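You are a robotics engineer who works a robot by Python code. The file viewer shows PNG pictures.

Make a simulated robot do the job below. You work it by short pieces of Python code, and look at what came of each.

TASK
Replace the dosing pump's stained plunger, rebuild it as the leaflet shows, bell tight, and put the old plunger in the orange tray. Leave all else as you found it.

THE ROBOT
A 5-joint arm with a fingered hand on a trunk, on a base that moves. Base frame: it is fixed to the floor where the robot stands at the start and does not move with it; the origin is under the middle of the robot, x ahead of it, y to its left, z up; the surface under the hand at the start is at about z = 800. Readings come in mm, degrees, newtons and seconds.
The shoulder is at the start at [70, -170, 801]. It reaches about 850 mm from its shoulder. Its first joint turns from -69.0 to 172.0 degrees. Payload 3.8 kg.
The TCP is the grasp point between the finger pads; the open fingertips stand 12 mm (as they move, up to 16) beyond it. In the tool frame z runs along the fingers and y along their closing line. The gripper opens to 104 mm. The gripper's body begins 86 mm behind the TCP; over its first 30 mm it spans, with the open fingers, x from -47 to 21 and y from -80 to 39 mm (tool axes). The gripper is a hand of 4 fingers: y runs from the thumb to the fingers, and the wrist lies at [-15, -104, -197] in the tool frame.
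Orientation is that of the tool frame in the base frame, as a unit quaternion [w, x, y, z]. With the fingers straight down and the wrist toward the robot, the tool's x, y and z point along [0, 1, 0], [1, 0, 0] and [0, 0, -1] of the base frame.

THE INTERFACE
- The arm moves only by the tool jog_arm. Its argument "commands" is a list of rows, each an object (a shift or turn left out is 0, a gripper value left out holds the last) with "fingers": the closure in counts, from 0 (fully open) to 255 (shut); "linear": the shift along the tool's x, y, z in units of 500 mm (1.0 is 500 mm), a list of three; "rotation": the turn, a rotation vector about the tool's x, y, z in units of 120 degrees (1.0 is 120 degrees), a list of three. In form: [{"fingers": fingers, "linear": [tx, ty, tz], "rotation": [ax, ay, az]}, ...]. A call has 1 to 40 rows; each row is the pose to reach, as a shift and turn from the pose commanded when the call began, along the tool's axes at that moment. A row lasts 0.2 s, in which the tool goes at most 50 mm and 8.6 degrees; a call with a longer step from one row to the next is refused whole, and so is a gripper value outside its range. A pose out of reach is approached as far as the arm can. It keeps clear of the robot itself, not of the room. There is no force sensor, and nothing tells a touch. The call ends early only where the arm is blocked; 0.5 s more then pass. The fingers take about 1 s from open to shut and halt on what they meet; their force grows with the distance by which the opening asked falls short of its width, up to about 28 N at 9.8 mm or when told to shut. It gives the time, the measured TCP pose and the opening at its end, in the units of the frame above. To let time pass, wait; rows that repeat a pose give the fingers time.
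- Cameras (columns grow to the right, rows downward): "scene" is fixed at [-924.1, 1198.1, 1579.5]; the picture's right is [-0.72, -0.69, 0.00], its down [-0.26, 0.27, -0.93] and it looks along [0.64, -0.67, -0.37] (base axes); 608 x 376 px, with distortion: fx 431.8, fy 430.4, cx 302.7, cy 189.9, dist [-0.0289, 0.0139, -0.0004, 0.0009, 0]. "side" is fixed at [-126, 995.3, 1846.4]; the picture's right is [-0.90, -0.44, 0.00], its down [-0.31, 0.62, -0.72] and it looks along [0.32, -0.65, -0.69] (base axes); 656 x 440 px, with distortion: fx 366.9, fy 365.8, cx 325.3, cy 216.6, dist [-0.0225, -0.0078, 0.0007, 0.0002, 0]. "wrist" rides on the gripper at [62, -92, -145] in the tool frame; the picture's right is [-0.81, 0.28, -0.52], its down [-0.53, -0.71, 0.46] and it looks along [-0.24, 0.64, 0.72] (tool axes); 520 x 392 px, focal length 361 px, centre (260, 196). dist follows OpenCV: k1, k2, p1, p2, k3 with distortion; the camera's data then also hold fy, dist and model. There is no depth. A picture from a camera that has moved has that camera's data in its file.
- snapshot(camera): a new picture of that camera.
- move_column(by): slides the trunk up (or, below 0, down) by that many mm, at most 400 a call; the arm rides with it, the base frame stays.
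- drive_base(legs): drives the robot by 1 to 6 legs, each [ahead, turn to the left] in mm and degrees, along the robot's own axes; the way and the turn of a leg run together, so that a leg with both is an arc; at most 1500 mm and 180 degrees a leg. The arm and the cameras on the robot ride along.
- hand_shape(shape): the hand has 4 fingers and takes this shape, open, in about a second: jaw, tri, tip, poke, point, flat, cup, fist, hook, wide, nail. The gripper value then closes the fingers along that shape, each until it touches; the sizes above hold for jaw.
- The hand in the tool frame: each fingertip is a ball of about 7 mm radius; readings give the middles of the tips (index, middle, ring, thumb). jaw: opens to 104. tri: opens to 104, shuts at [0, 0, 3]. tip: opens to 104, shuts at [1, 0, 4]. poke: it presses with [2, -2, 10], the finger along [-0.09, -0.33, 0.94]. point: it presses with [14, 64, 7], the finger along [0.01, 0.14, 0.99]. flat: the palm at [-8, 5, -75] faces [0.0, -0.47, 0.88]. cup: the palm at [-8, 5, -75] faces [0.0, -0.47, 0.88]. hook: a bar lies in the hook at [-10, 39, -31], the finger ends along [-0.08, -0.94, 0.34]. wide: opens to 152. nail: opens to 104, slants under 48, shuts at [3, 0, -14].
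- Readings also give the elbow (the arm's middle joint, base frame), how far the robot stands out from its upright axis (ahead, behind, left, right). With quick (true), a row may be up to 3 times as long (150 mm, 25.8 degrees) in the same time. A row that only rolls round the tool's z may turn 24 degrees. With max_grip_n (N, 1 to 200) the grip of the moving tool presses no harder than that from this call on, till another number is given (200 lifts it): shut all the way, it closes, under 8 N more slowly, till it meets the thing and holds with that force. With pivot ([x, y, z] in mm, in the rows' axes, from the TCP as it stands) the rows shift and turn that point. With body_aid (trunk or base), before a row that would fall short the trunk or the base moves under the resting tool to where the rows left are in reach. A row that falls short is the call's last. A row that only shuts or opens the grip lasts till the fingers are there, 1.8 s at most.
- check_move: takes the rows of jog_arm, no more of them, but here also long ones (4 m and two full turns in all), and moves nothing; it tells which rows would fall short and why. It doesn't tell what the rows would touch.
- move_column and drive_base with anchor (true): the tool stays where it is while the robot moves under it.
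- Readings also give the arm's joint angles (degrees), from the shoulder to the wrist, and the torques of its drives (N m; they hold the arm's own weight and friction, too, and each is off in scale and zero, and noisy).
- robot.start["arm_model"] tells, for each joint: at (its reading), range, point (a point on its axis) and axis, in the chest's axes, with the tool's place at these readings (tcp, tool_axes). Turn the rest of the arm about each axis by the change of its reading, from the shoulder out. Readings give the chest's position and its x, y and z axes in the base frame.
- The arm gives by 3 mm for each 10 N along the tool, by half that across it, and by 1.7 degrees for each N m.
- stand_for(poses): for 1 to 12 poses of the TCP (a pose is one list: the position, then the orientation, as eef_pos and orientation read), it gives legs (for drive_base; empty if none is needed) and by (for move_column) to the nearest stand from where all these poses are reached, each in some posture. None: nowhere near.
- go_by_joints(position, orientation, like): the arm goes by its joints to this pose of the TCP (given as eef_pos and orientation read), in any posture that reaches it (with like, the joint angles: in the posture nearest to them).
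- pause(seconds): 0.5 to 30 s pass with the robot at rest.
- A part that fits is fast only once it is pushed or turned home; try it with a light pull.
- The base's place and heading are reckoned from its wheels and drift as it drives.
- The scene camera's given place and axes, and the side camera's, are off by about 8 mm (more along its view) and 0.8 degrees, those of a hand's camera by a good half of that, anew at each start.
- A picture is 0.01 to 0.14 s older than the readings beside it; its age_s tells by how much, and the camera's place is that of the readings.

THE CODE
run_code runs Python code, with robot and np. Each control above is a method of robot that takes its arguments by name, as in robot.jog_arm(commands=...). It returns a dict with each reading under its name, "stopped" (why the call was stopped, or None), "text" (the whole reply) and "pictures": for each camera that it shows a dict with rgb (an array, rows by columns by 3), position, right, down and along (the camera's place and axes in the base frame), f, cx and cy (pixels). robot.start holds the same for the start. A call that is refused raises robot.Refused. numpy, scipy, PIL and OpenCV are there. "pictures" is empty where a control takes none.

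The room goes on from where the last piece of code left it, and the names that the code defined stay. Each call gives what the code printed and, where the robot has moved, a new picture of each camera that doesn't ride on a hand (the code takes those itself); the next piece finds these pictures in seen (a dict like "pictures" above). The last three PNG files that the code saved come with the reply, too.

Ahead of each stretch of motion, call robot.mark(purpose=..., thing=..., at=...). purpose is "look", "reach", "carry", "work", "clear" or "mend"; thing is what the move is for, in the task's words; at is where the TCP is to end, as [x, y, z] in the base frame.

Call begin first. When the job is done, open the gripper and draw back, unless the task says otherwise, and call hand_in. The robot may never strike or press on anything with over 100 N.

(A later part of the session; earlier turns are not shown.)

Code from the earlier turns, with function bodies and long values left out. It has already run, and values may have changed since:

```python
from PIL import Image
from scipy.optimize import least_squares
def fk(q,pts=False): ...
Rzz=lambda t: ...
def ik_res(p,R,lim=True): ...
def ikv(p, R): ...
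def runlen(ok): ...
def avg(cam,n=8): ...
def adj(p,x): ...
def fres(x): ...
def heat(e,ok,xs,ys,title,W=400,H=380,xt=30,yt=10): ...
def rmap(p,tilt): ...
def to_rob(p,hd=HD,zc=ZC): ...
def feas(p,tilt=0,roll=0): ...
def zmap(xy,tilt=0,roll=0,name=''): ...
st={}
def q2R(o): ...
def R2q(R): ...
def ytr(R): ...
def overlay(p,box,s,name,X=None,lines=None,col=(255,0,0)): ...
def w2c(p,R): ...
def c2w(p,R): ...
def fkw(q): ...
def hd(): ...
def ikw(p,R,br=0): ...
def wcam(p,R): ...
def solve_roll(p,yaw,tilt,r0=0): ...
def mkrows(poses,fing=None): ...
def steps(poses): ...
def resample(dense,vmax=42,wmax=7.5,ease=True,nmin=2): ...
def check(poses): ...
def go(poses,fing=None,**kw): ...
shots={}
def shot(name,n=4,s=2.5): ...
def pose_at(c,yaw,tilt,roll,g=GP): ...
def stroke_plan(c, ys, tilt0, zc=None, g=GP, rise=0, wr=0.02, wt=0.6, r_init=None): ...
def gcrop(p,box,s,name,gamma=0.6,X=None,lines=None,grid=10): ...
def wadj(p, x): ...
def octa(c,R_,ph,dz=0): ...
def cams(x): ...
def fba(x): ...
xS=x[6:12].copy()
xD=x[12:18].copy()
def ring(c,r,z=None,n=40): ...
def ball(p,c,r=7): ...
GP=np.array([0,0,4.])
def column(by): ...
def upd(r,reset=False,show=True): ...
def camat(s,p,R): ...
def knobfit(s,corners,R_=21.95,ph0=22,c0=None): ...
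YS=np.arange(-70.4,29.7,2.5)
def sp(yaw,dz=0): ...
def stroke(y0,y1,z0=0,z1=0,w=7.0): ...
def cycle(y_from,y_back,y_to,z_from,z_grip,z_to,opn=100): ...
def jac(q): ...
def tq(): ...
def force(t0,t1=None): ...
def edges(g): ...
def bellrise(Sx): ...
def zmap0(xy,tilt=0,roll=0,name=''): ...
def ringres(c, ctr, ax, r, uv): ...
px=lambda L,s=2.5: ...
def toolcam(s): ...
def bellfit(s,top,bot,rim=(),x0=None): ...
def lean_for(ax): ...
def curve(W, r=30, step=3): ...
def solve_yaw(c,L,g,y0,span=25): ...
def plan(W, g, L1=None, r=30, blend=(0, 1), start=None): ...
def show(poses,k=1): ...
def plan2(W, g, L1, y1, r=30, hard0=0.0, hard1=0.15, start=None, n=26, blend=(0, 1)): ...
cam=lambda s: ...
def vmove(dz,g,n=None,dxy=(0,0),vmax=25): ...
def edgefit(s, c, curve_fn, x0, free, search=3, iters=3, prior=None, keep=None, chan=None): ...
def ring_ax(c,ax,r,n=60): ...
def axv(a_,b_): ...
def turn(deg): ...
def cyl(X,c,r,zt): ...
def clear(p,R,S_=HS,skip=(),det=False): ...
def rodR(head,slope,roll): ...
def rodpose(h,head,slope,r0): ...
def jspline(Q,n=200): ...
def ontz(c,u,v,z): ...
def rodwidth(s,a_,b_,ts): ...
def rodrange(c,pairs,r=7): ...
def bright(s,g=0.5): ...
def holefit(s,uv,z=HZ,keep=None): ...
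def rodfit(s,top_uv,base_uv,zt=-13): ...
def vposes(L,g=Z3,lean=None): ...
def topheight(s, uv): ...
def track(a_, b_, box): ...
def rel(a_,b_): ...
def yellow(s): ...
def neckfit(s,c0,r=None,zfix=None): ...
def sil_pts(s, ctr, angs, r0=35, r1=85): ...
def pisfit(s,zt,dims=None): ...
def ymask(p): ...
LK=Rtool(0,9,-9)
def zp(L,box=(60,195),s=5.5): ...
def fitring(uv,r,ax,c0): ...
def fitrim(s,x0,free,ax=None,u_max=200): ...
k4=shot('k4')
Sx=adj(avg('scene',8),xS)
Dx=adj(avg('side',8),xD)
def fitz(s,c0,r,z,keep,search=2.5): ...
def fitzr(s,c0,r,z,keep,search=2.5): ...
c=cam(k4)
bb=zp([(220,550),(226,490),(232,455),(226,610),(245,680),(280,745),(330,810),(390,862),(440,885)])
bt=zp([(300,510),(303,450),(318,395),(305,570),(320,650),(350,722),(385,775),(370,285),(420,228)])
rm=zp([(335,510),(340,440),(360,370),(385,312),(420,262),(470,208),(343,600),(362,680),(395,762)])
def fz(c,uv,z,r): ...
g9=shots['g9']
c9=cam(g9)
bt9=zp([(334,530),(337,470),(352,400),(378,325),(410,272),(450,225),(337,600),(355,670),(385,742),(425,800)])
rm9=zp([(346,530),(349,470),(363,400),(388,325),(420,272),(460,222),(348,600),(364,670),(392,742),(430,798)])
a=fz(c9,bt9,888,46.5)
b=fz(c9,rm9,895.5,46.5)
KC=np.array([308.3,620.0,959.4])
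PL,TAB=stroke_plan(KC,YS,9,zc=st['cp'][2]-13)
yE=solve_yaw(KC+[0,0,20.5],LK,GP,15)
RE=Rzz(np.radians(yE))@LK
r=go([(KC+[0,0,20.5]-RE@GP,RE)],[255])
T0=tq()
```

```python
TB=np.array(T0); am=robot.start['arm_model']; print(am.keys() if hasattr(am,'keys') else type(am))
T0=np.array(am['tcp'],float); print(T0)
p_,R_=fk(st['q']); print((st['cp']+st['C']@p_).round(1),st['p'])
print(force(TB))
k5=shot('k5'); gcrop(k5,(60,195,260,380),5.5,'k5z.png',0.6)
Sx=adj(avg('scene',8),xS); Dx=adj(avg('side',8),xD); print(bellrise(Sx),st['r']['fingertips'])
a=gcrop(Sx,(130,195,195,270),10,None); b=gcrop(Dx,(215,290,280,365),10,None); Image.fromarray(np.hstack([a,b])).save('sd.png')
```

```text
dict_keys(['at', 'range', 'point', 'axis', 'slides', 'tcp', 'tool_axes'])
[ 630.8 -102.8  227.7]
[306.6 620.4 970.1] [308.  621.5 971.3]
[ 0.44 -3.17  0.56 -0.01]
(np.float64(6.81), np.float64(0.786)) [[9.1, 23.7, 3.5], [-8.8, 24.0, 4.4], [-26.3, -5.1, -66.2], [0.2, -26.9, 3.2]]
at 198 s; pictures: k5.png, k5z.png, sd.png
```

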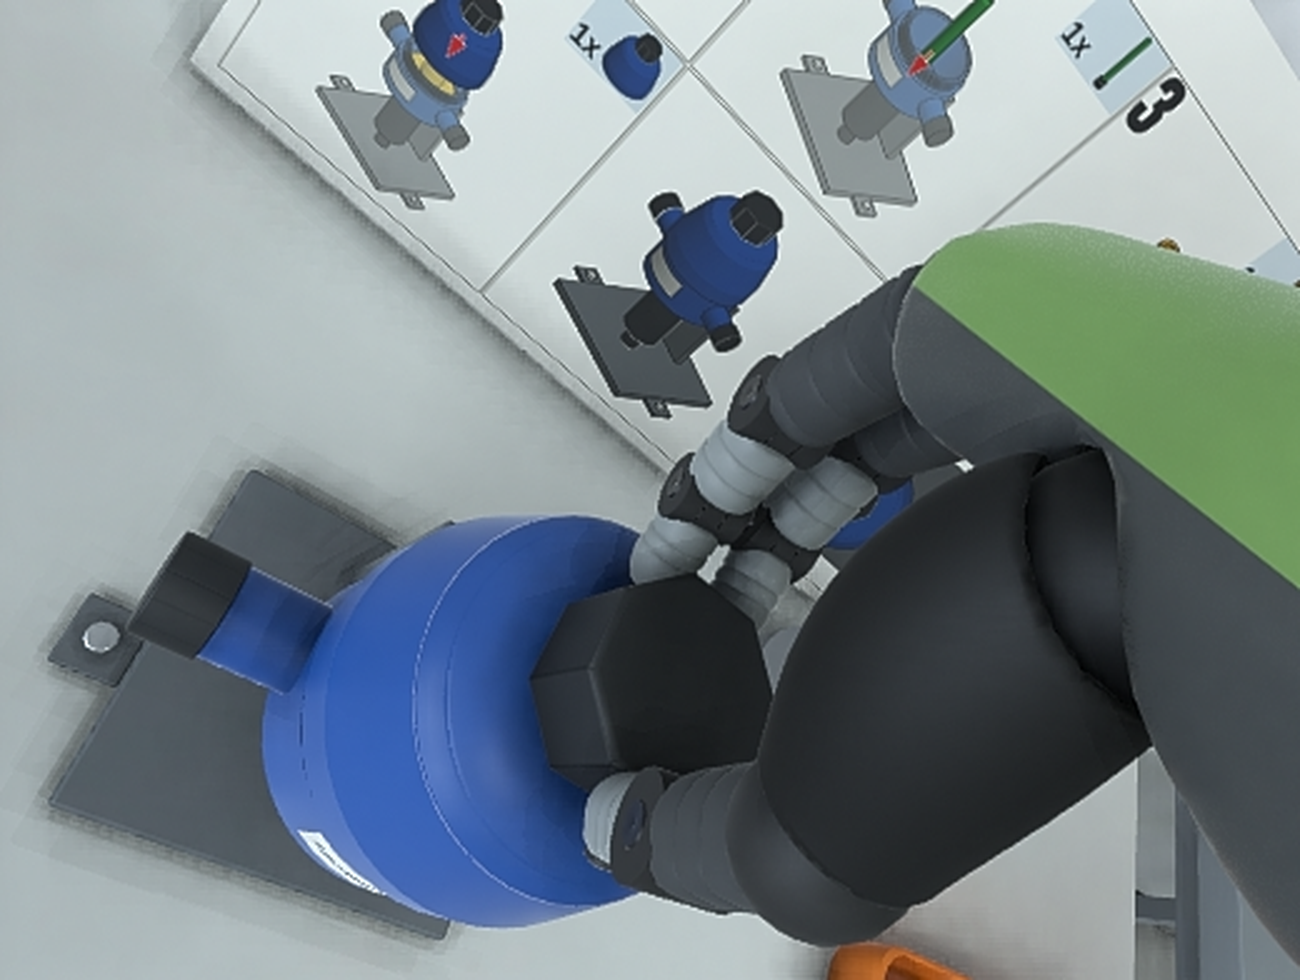

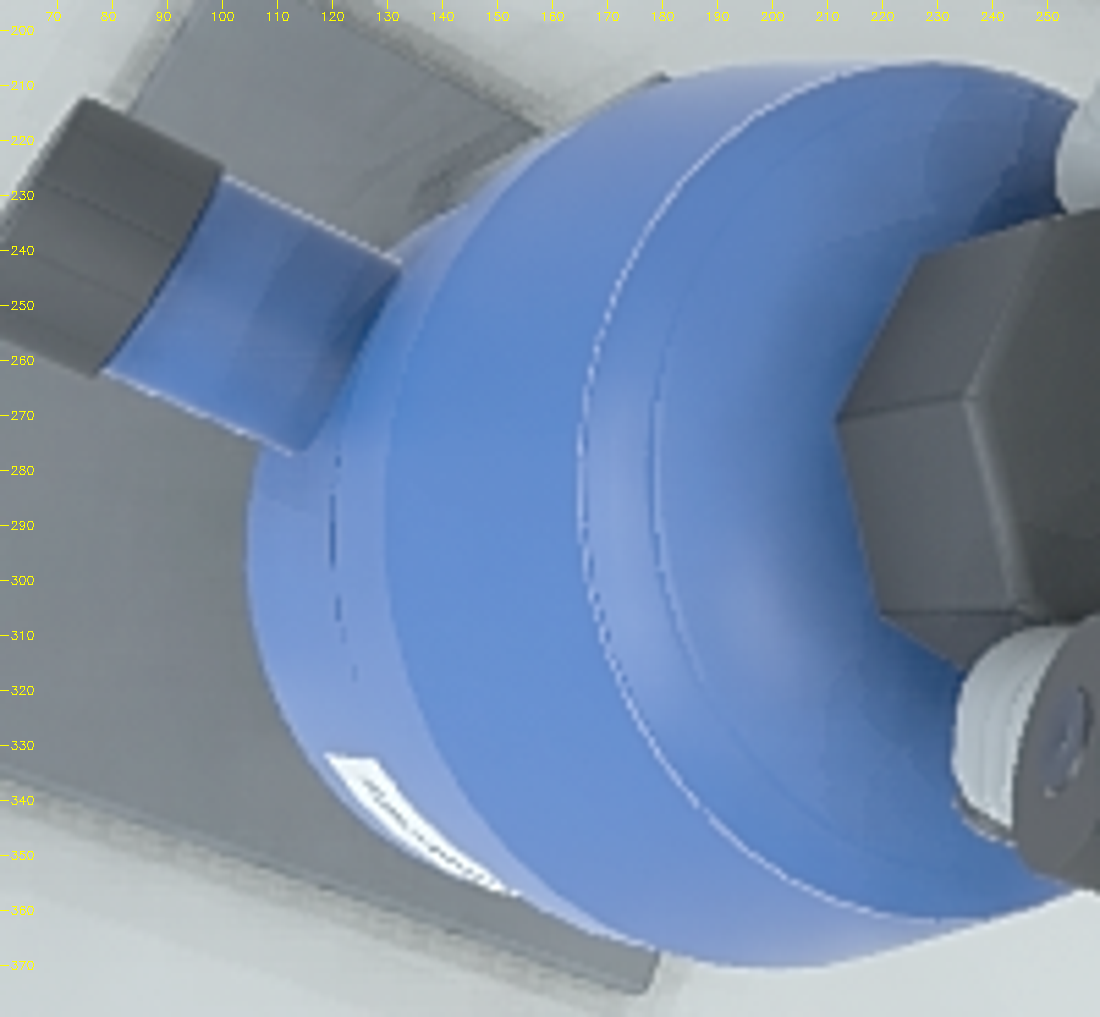

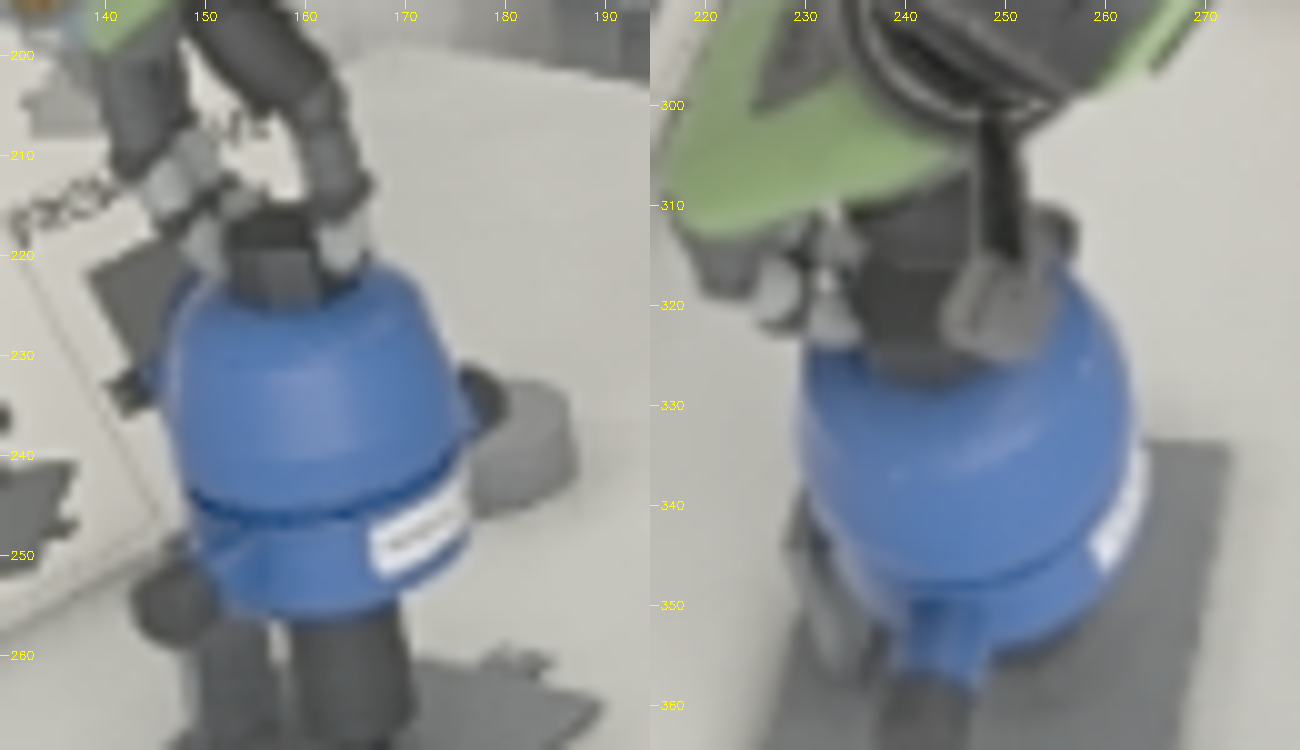

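```python
robot.mark(purpose='work',thing='bell',at=[308,620,963])
print(st['cp'],TAB.round(1)[::8])
S1=stroke(yE,-20,6.3,5.3,6.0); print(check(S1))
r=go(S1,[255]*len(S1),max_grip_n=16); print(r['grip_width'],r['fingertips'])
k6=shot('k6'); gcrop(k6,(60,195,260,380),5.5,'k6z.png',0.6)
Sx=adj(avg('scene',8),xS); Dx=adj(avg('side',8),xD); print(bellrise(Sx))
a=gcrop(Sx,(130,195,195,270),10,None); b=gcrop(Dx,(215,290,280,365),10,None); Image.fromarray(np.hstack([a,b])).save('sd.png')
```

```text
[  -1.3    0.7 1398.6] [[ -70.4    7.7   10.7    0.    44.1   28.8   40.  -111.9  158.9]
 [ -50.4    7.9    6.5    0.    37.    30.1   52.7 -112.4  139.4]
 [ -30.4    8.2    3.1    0.    31.9   31.4   61.2 -109.9  120.3]
 [ -10.4    8.7   -3.9    0.    31.    32.4   62.4 -106.5   98.2]
 [   9.6    9.    -7.8   -0.    28.2   33.1   66.6 -102.1   79. ]
 [  29.6    8.9  -11.8    0.    25.3   33.5   71.   -97.1   60.3]]
every row is in reach
t 199.3 p [308.8, 618.4, 971.3] ytr [-19.7   8.2  -0.8] w 34.5 q [  31.4   32.    62.7 -109.   108.3] chest [-0.5, -1.4, 1400.5] base [-1.0, 3.5, 109.7] tq [ 9.3   5.44  3.53 -0.55  0.  ]  
  err [-0.1 -1.5  2.6] [-0.  -0.1  0.3] travel [-852.0, 88.0]
34.5 [[9.1, 23.7, 3.5], [-8.6, 24.5, 2.9], [-26.3, -5.1, -66.2], [0.2, -27.8, 2.0]]
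(np.float64(7.08), np.float64(0.807))
at 199 s; pictures: scene, side, k6.png, k6z.png, sd.png
```

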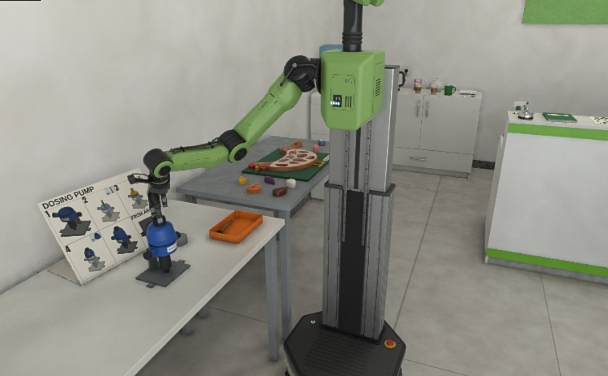

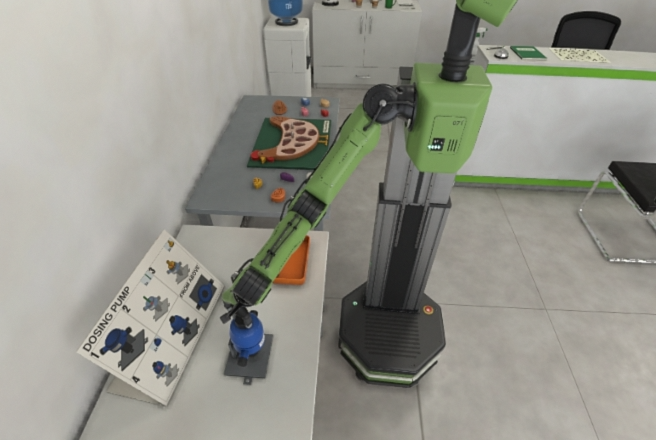

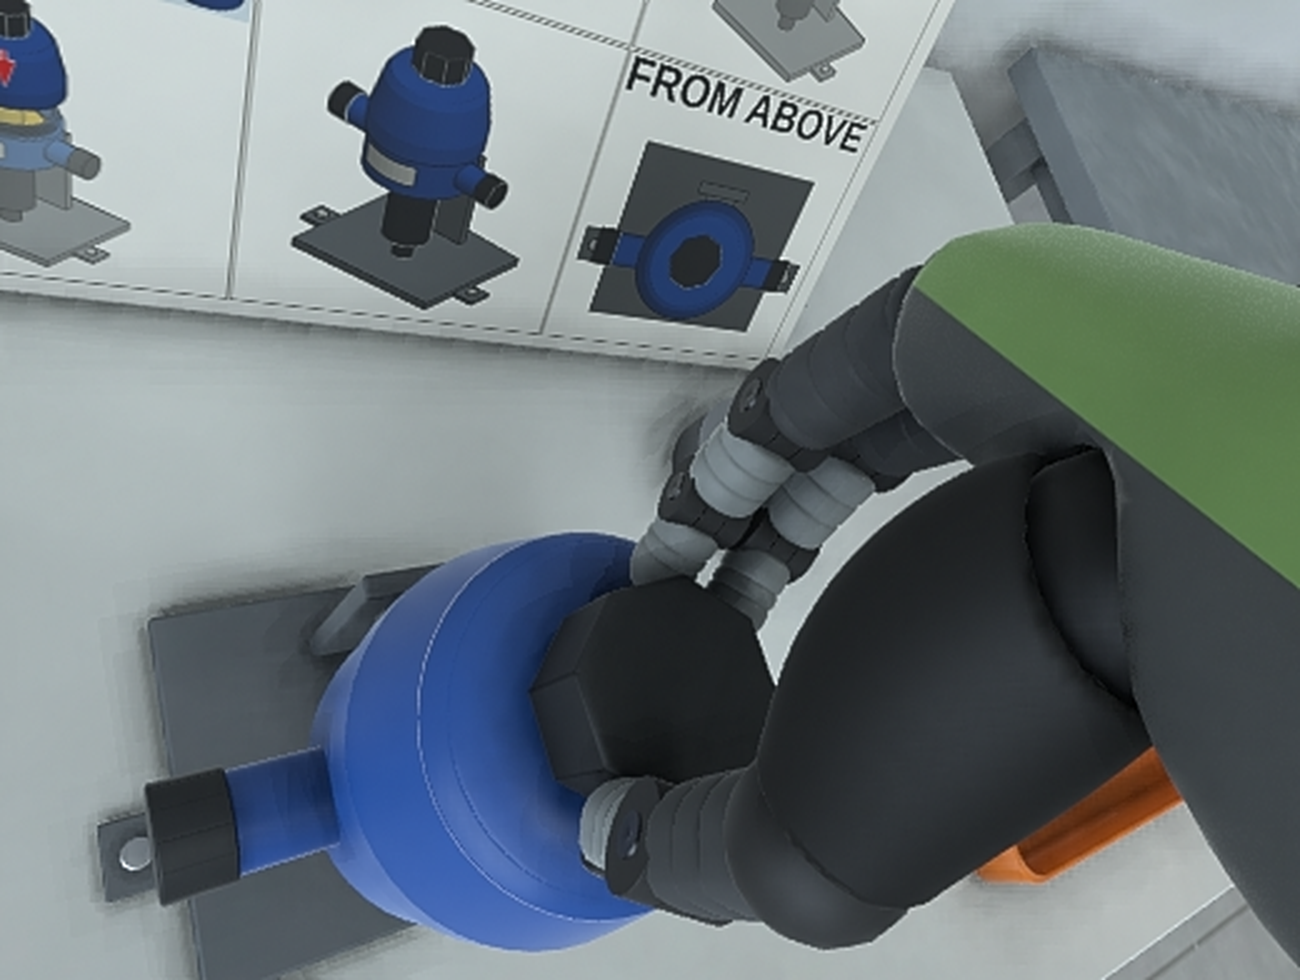

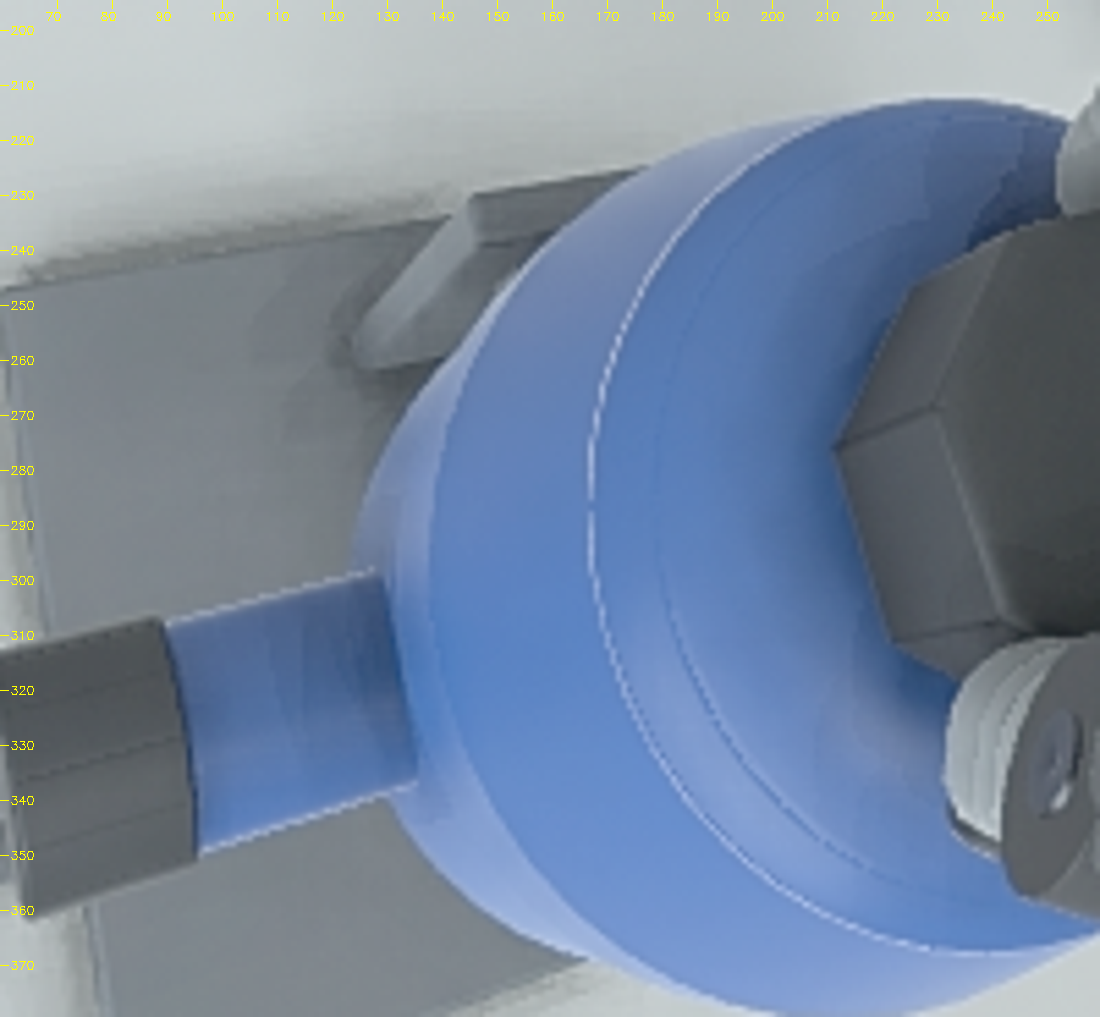

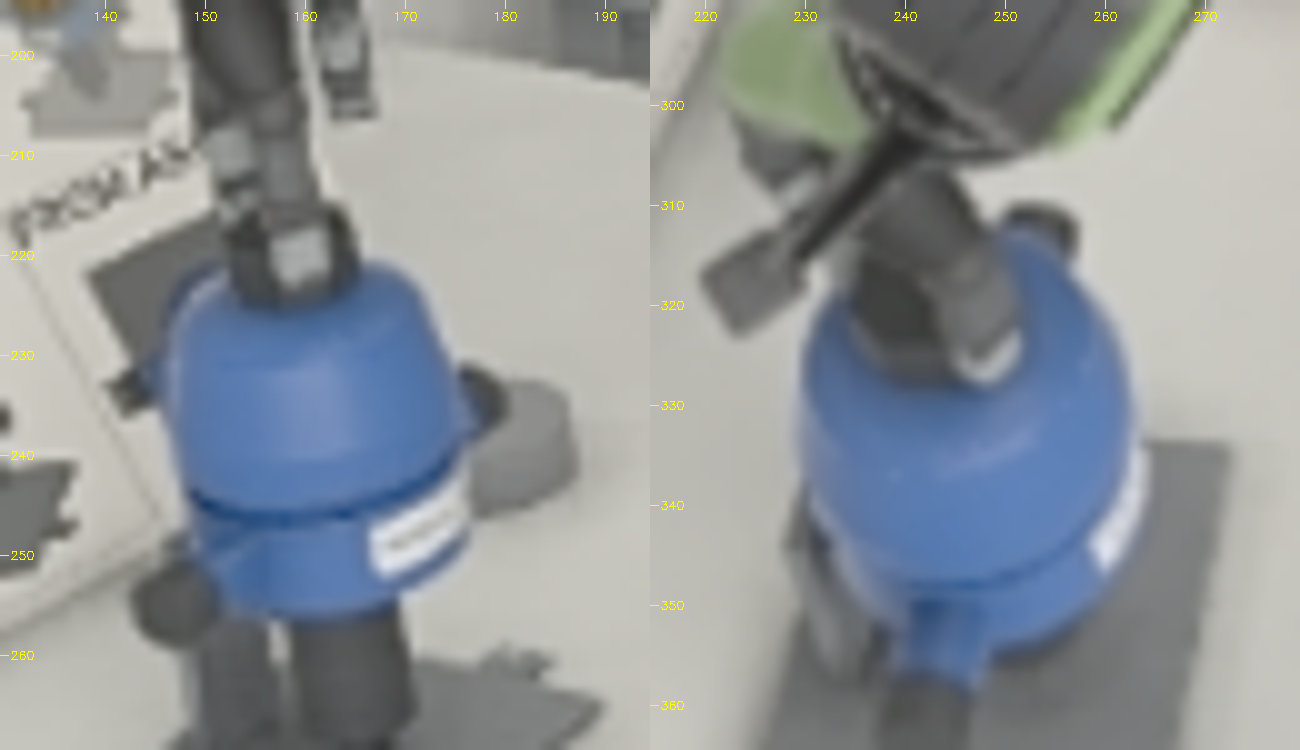

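```python
S1=stroke(-20,-66.5,5.3,4.9,7.8); P_,F=cycle(-66.5,24.5,-66.5,5.6,6.4,4.6)
print(len(S1),len(P_),check((S1+P_)[:40]))
r=go(S1,[255]*len(S1)); print(r['grip_width'])
Sx=adj(avg('scene',8),xS); print(bellrise(Sx)); a=gcrop(Sx,(130,195,195,270),10,None)
k7=shot('k7')
```

```text
7 29 every row is in reach
t 201.2 p [308.1, 617.9, 969.3] ytr [-66.3   7.3   9.3] w 35.0 q [  43.2   29.    42.4 -112.9  154.4] chest [-0.9, -1.3, 1400.5] base [-1.0, 3.5, 109.7] tq [11.78  4.09  3.65 -0.32  0.01]  
  err [ 0.2 -1.4  1.1] [-0.1  0.   0.2] travel [-852.0, 88.0]
35.0
(np.float64(6.09), np.float64(0.69))
at 201 s; pictures: scene, side, k7.png
```

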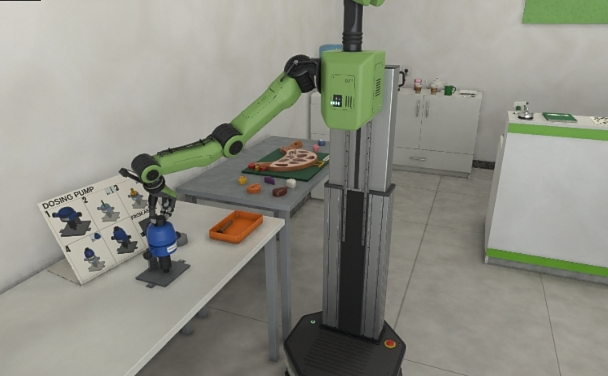

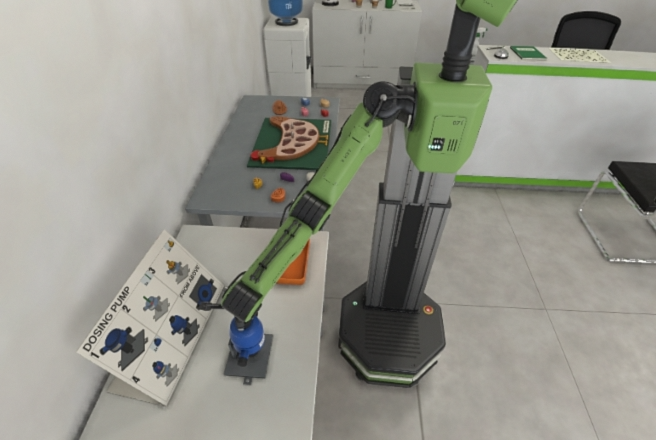

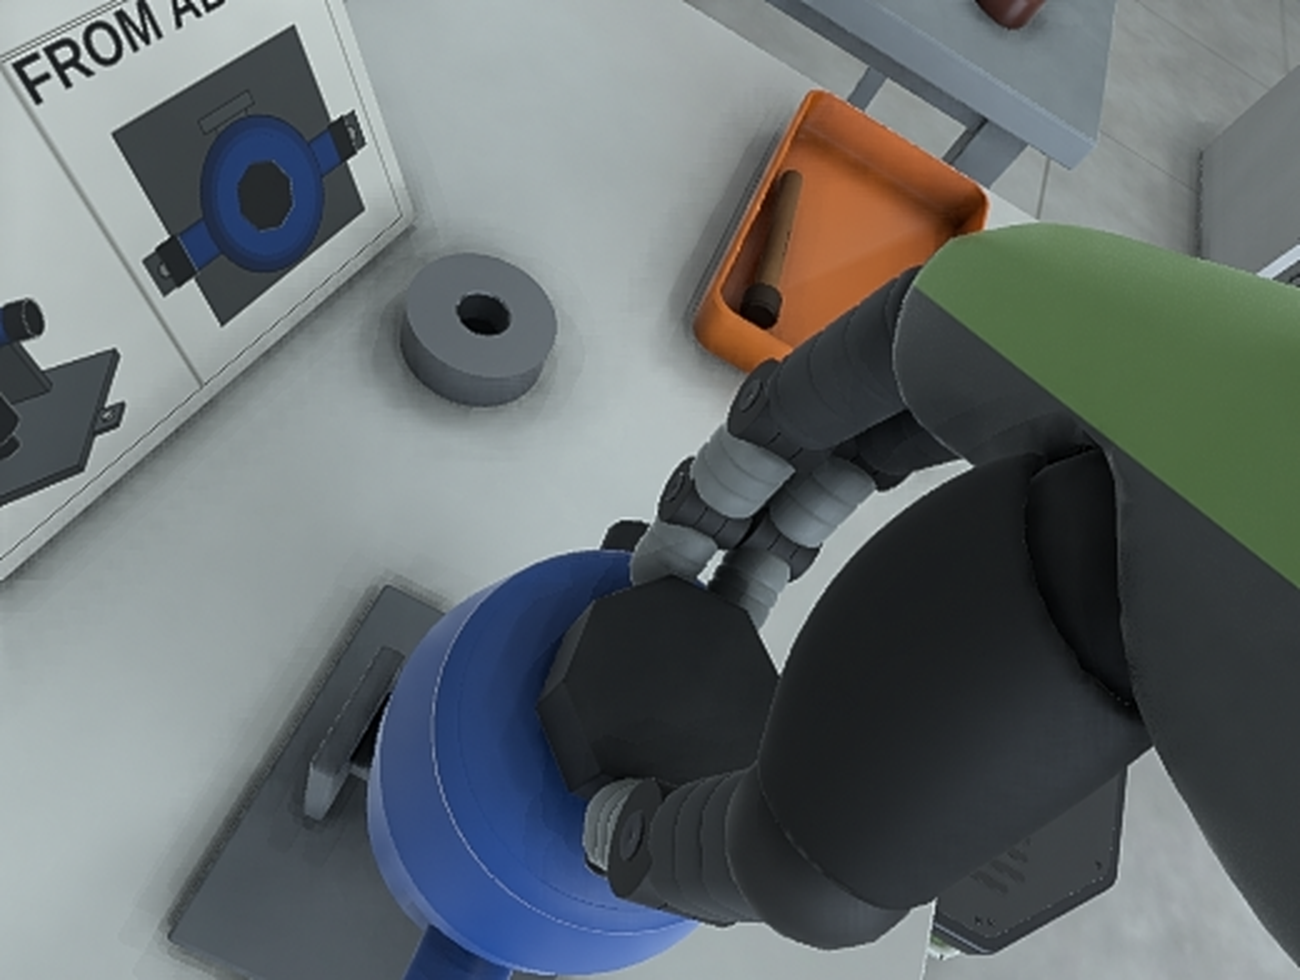

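```python
gcrop(k7,(200,215,330,335),8,'k7k.png',0.45);
def octfit(s,ph0,c0=None):
    c=cam(s); c0=np.r_[(s['tp']+s['tR']@GP)[:2]-1.5,(s['tp']+s['tR']@GP)[2]+8] if c0 is None else c0
    def cv(x):
        O=octa(x[:3],21.95,x[3])[:8]; t=np.linspace(.15,.85,12)[:,None]
        return [O[i]+(O[(i+1)%8]-O[i])*t for i in range(8)]
    return edgefit(bright(s),c,cv,np.r_[c0,ph0],[0,1,2,3],search=4)
print(knobfit(k5,[(251,234),(277,229),(301,247.5),(309,278),(236,266),(245,305)],ph0=37,c0=np.array([307,620,975.])))
```

```text
(array([306.9, 619.6, 973.6,  38.2]), array([-1.8, -1.9, -1.8]), 1.3)
at 201 s; pictures: k7k.png
```

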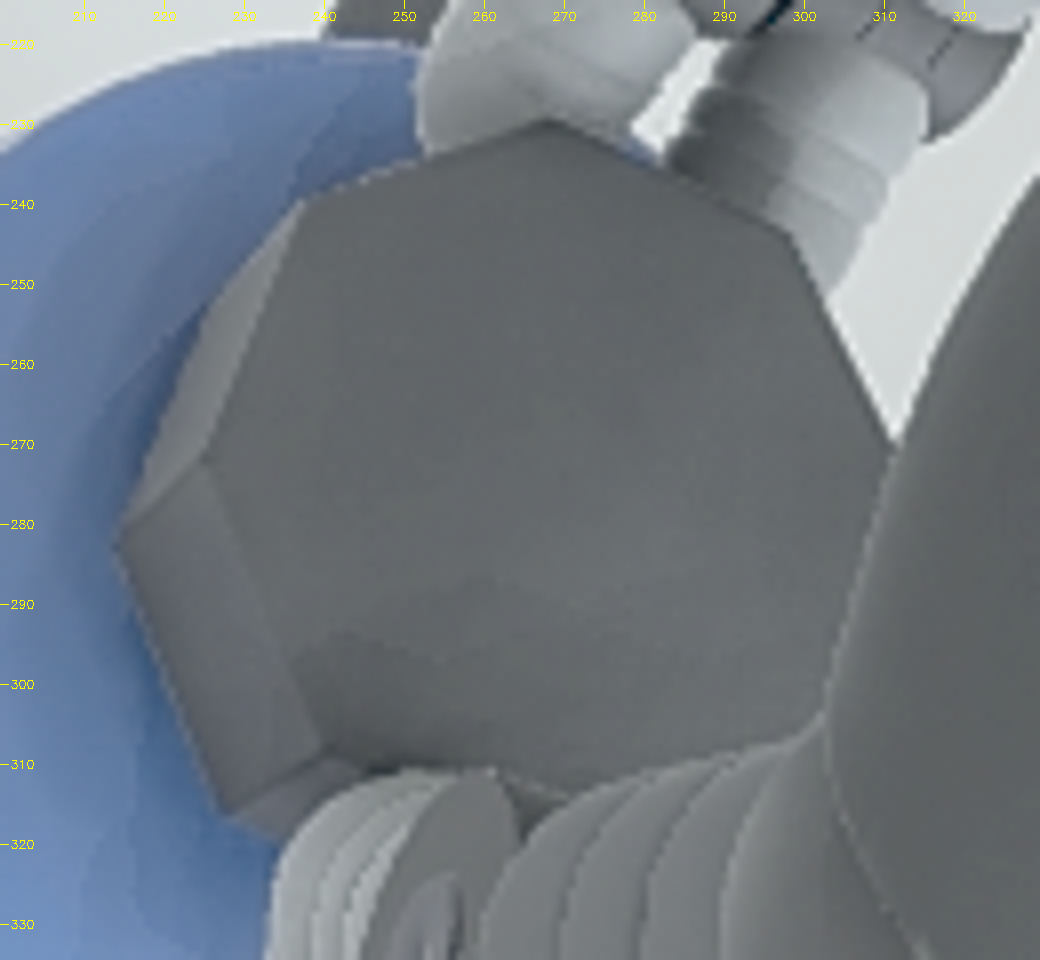

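```python
print(knobfit(k7,[(238,239.5),(268,229.5),(298,244),(225,271.5),(240,308.5)],ph0=3,c0=np.array([307,619,974.])))
for s,ph in [(k5,38),(k6,4),(k7,3)]: print(octfit(s,ph),np.round(ytr(s['tR']),1))
```

```text
(array([306.9, 621.9, 974. ,   2.2]), array([ 1.2, -4.7, -4. ]), 0.3)
(array([308.85581701, 618.71141751, 971.1731515 ,  39.7489843 ]), 78, 0.32) [15.1  8.8 -8.8]
(array([309.12861985, 614.38567653, 968.92395035,   4.72238143]), 36, 0.32) [-19.7   8.2  -0.8]
(array([307.01599812, 614.04647351, 963.62300772,  -0.80945672]), 34, 0.3) [-66.3   7.3   9.3]
at 201 s; pictures: none, as the robot has not moved
```

```python
h=6.8; turned=81; zc_=4.9; log=[]
def docycle(grip=16,y_to=-66.5,y_from=-66.5,y_back=23.5,press=0.6):
    global h,turned,zc_
    dh=(y_back-y_to)/120.; P_,F=cycle(y_from,y_back,y_to,h,h,max(h-dh,0)-press)
    r=go(P_,F,max_grip_n=grip); h=max(h-dh,0); turned+=y_back-y_to
    Sx=adj(avg('scene',8),xS); br=bellrise(Sx); log.append((turned,h,br,tq()[4],r['grip_width']))
    print('turned',turned,'h',round(h,2),'rise',br,'roll tq',tq()[4],'w',r['grip_width'],r['stopped']); return r,Sx
for i in range(3):
    r,Sx=docycle()
    if r['stopped'] or abs(tq()[4])>0.2: break
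k8=shot('k8'); gcrop(Sx,(130,195,195,270),10,'s_now.png');
```

```text
Traceback (most recent call last):
  File "code103", line 9, in <module>
    r,Sx=docycle()
         ~~~~~~~^^
  File "code103", line 5, in docycle
    r=go(P_,F,max_grip_n=grip); h=max(h-dh,0); turned+=y_back-y_to
  File "code18", line 28, in go
    r=robot.jog_arm(commands=mkrows(poses,fing),**kw); upd(r)
Refused: row 6 steps farther than a row can; nothing moved
at 201 s; pictures: scene, side
```

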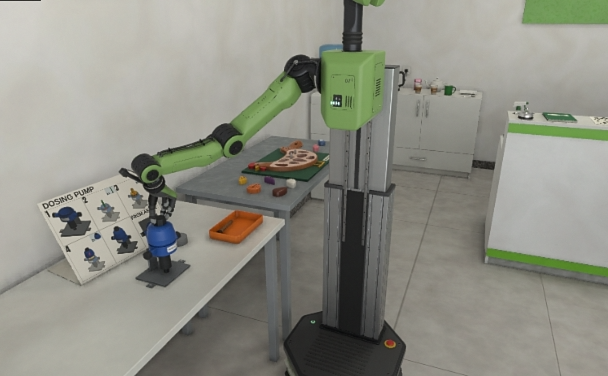

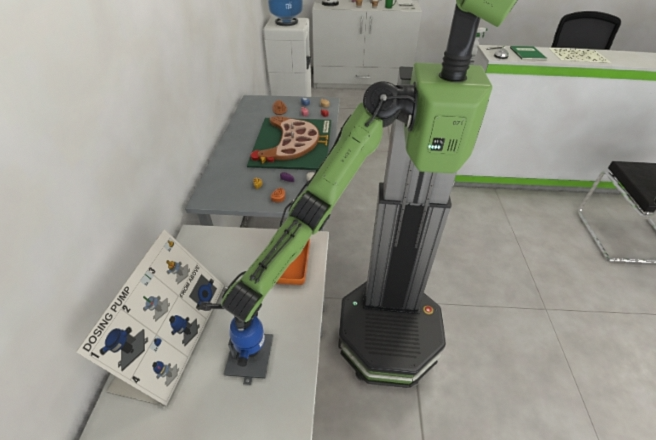

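```python
def cycle2(y_from,y_back,y_to,z_from,z_grip,z_to,opn=100,wf=7.8):
    P_=[(st['pc'],st['Rc'])]; F=[opn]
    back=stroke(y_from,y_back,z_from,z_grip,7.8); P_+=back; F+=[opn]*len(back)
    P_+=[back[-1]]; F+=[255]
    fw=stroke(y_back,y_to,z_grip,z_to,wf); P_+=fw; F+=[255]*len(fw)
    return P_,F
def docycle(grip=16,y_to=-66.5,y_from=-66.5,y_back=23.5,press=0.6,wf=7.8):
    global h,turned,zc_
    dh=(y_back-y_to)/120.; zt=max(h-dh,0)-press; P_,F=cycle(y_from,y_back,y_to,zc_,h,zt)
    P2,F2=cycle2(y_from,y_back,y_to,zc_,h,zt,wf=wf); nb=len(stroke(y_from,y_back,0,0,7.8))
    P2.insert(nb+1,P2[nb]); F2.insert(nb+1,125)
    r=go(P2,F2,max_grip_n=grip); h=max(h-dh,0); turned+=y_back-y_to; zc_=zt
    Sx=adj(avg('scene',8),xS); br=bellrise(Sx); log.append((turned,h,br,tq()[4],r['grip_width']))
    print('turned',turned,'h',round(h,2),'rise',br,'roll tq',tq()[4],'w',r['grip_width'],r['stopped']); return r,Sx
for i in range(3):
    r,Sx=docycle()
    if r['stopped'] or abs(tq()[4])>0.2: break
k8=shot('k8'); gcrop(Sx,(130,195,195,270),10,'s_now.png');
```

```text
t 209.6 p [307.7, 618.3, 969.2] ytr [-66.1   7.2   9.3] w 35.5 q [  43.    29.    42.5 -112.7  154.3] chest [-1.1, -0.8, 1400.5] base [-1.0, 3.5, 109.7] tq [13.68  5.06  4.47  0.09  0.08]  
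  err [-0.2 -1.   0.4] [-0.2 -0.   0.4] travel [-852.0, 88.0]
turned 171.0 h 6.05 rise (np.float64(5.61), np.float64(0.626)) roll tq 0.08 w 35.5 None
t 218.2 p [305.6, 617.3, 967.5] ytr [-66.2   7.4   9.3] w 35.4 q [  42.8   28.9   42.7 -112.8  154.6] chest [-0.1, -0.7, 1400.2] base [-1.0, 3.5, 109.7] tq [13.65  6.07  4.41  0.23  0.23]  
  err [-2.3 -2.  -0.5] [0.  0.  0.3] travel [-852.0, 88.0]
turned 261.0 h 5.3 rise (np.float64(4.63), np.float64(0.497)) roll tq 0.23 w 35.4 None
at 218 s; pictures: scene, side, k8.png, s_now.png
```

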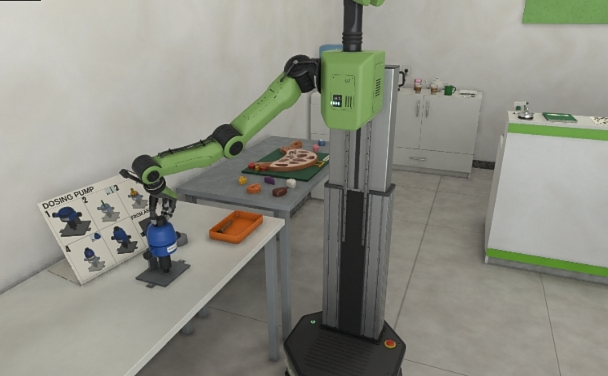

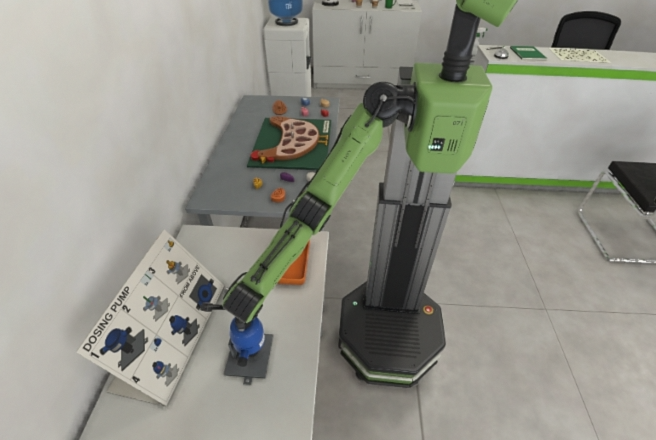

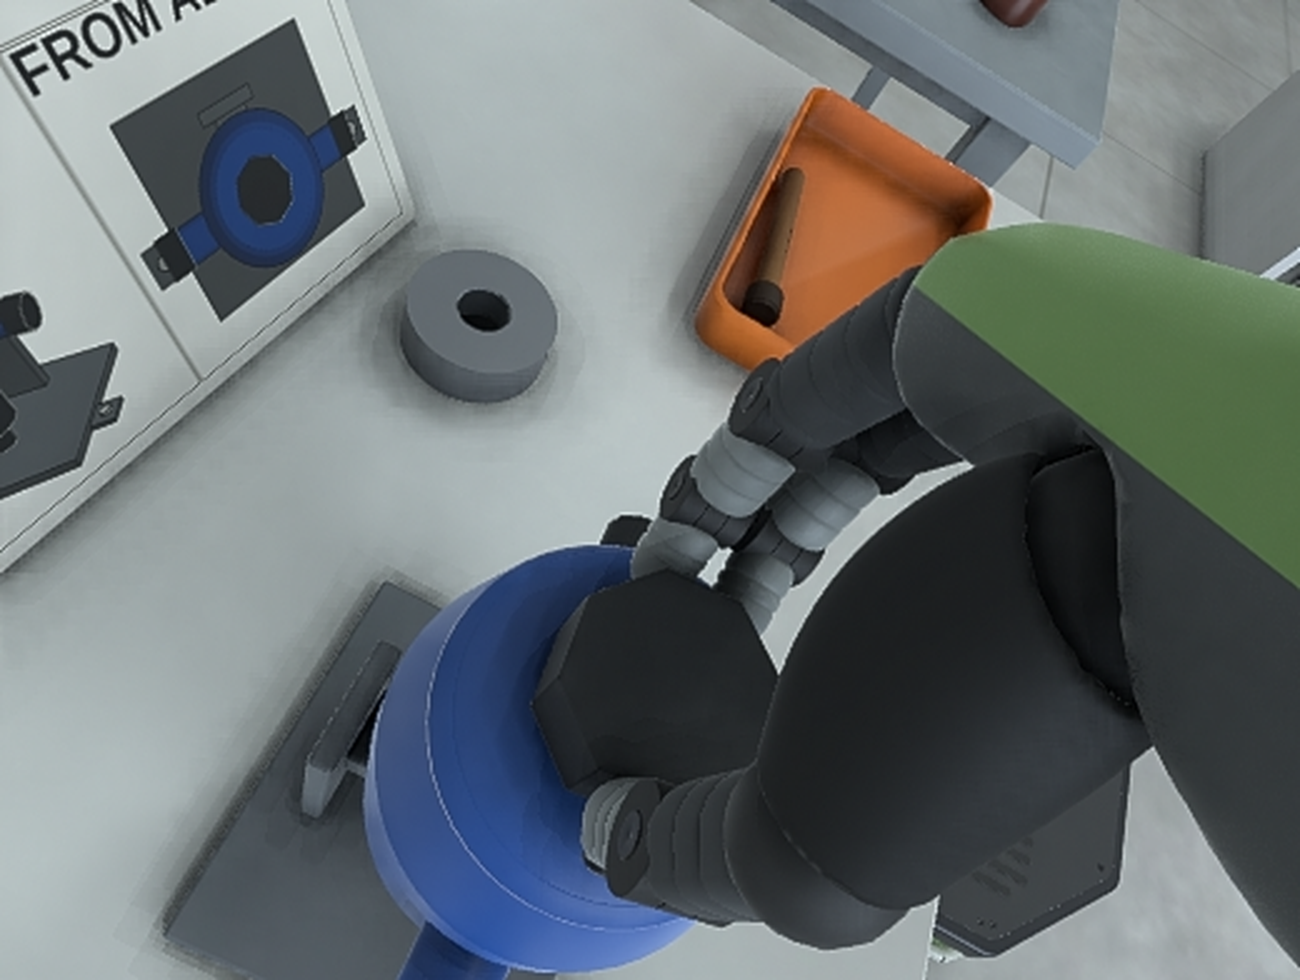

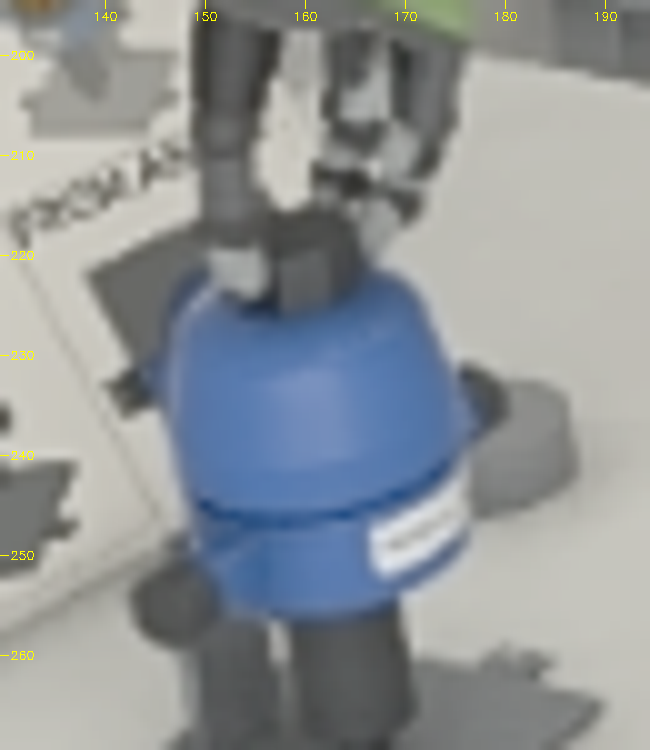

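```python
KC=np.array([307.3,619.4,959.4]); PL,TAB=stroke_plan(KC,YS,9,zc=1399.5)
for i in range(3):
    r,Sx=docycle(y_back=25,press=0.3)
    if r['stopped'] or abs(tq()[4])>0.3: break
k9=shot('k9'); gcrop(Sx,(130,195,195,270),10,'s_now.png'); gcrop(k9,(200,215,330,335),8,'k9k.png',0.45);
```

```text
t 226.5 p [305.3, 617.8, 967.2] ytr [-66.2   7.1   8.8] w 36.3 q [  43.2   28.9   41.9 -112.6  154.1] chest [0.2, 0.8, 1400.8] base [-1.0, 3.5, 109.7] tq [11.31  4.7   3.16 -0.68  0.04]  
  err [-1.6 -0.9 -0.4] [-0.   0.   0.3] travel [-852.0, 88.0]
turned 352.5 h 4.54 rise (np.float64(4.32), np.float64(0.38)) roll tq 0.04 w 36.3 None
t 235.0 p [306.4, 619.2, 967.3] ytr [-66.3   7.    8.7] w 36.8 q [  43.6   28.8   41.3 -112.4  154.2] chest [0.1, 1.1, 1400.8] base [-1.0, 3.5, 109.7] tq [11.48  4.75  3.71 -1.02  0.08]  
  err [-0.5  0.5  0.5] [-0.1  0.   0.2] travel [-852.0, 88.0]
turned 444.0 h 3.77 rise (np.float64(3.39), np.float64(0.392)) roll tq 0.08 w 36.8 None
t 243.7 p [307.2, 617.5, 965.7] ytr [-66.4   7.1   8.8] w 36.4 q [  43.3   28.8   41.4 -112.3  154.4] chest [0.3, 0.6, 1400.8] base [-1.0, 3.5, 109.7] tq [11.94  5.49  3.79 -0.67  0.02]  
  err [ 0.3 -1.2 -0.3] [-0.   0.1  0.1] travel [-852.0, 88.0]
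turned 535.5 h 3.01 rise (np.float64(2.81), np.float64(0.307)) roll tq 0.02 w 36.4 None
at 244 s; pictures: scene, side, k9.png, s_now.png, k9k.png
```

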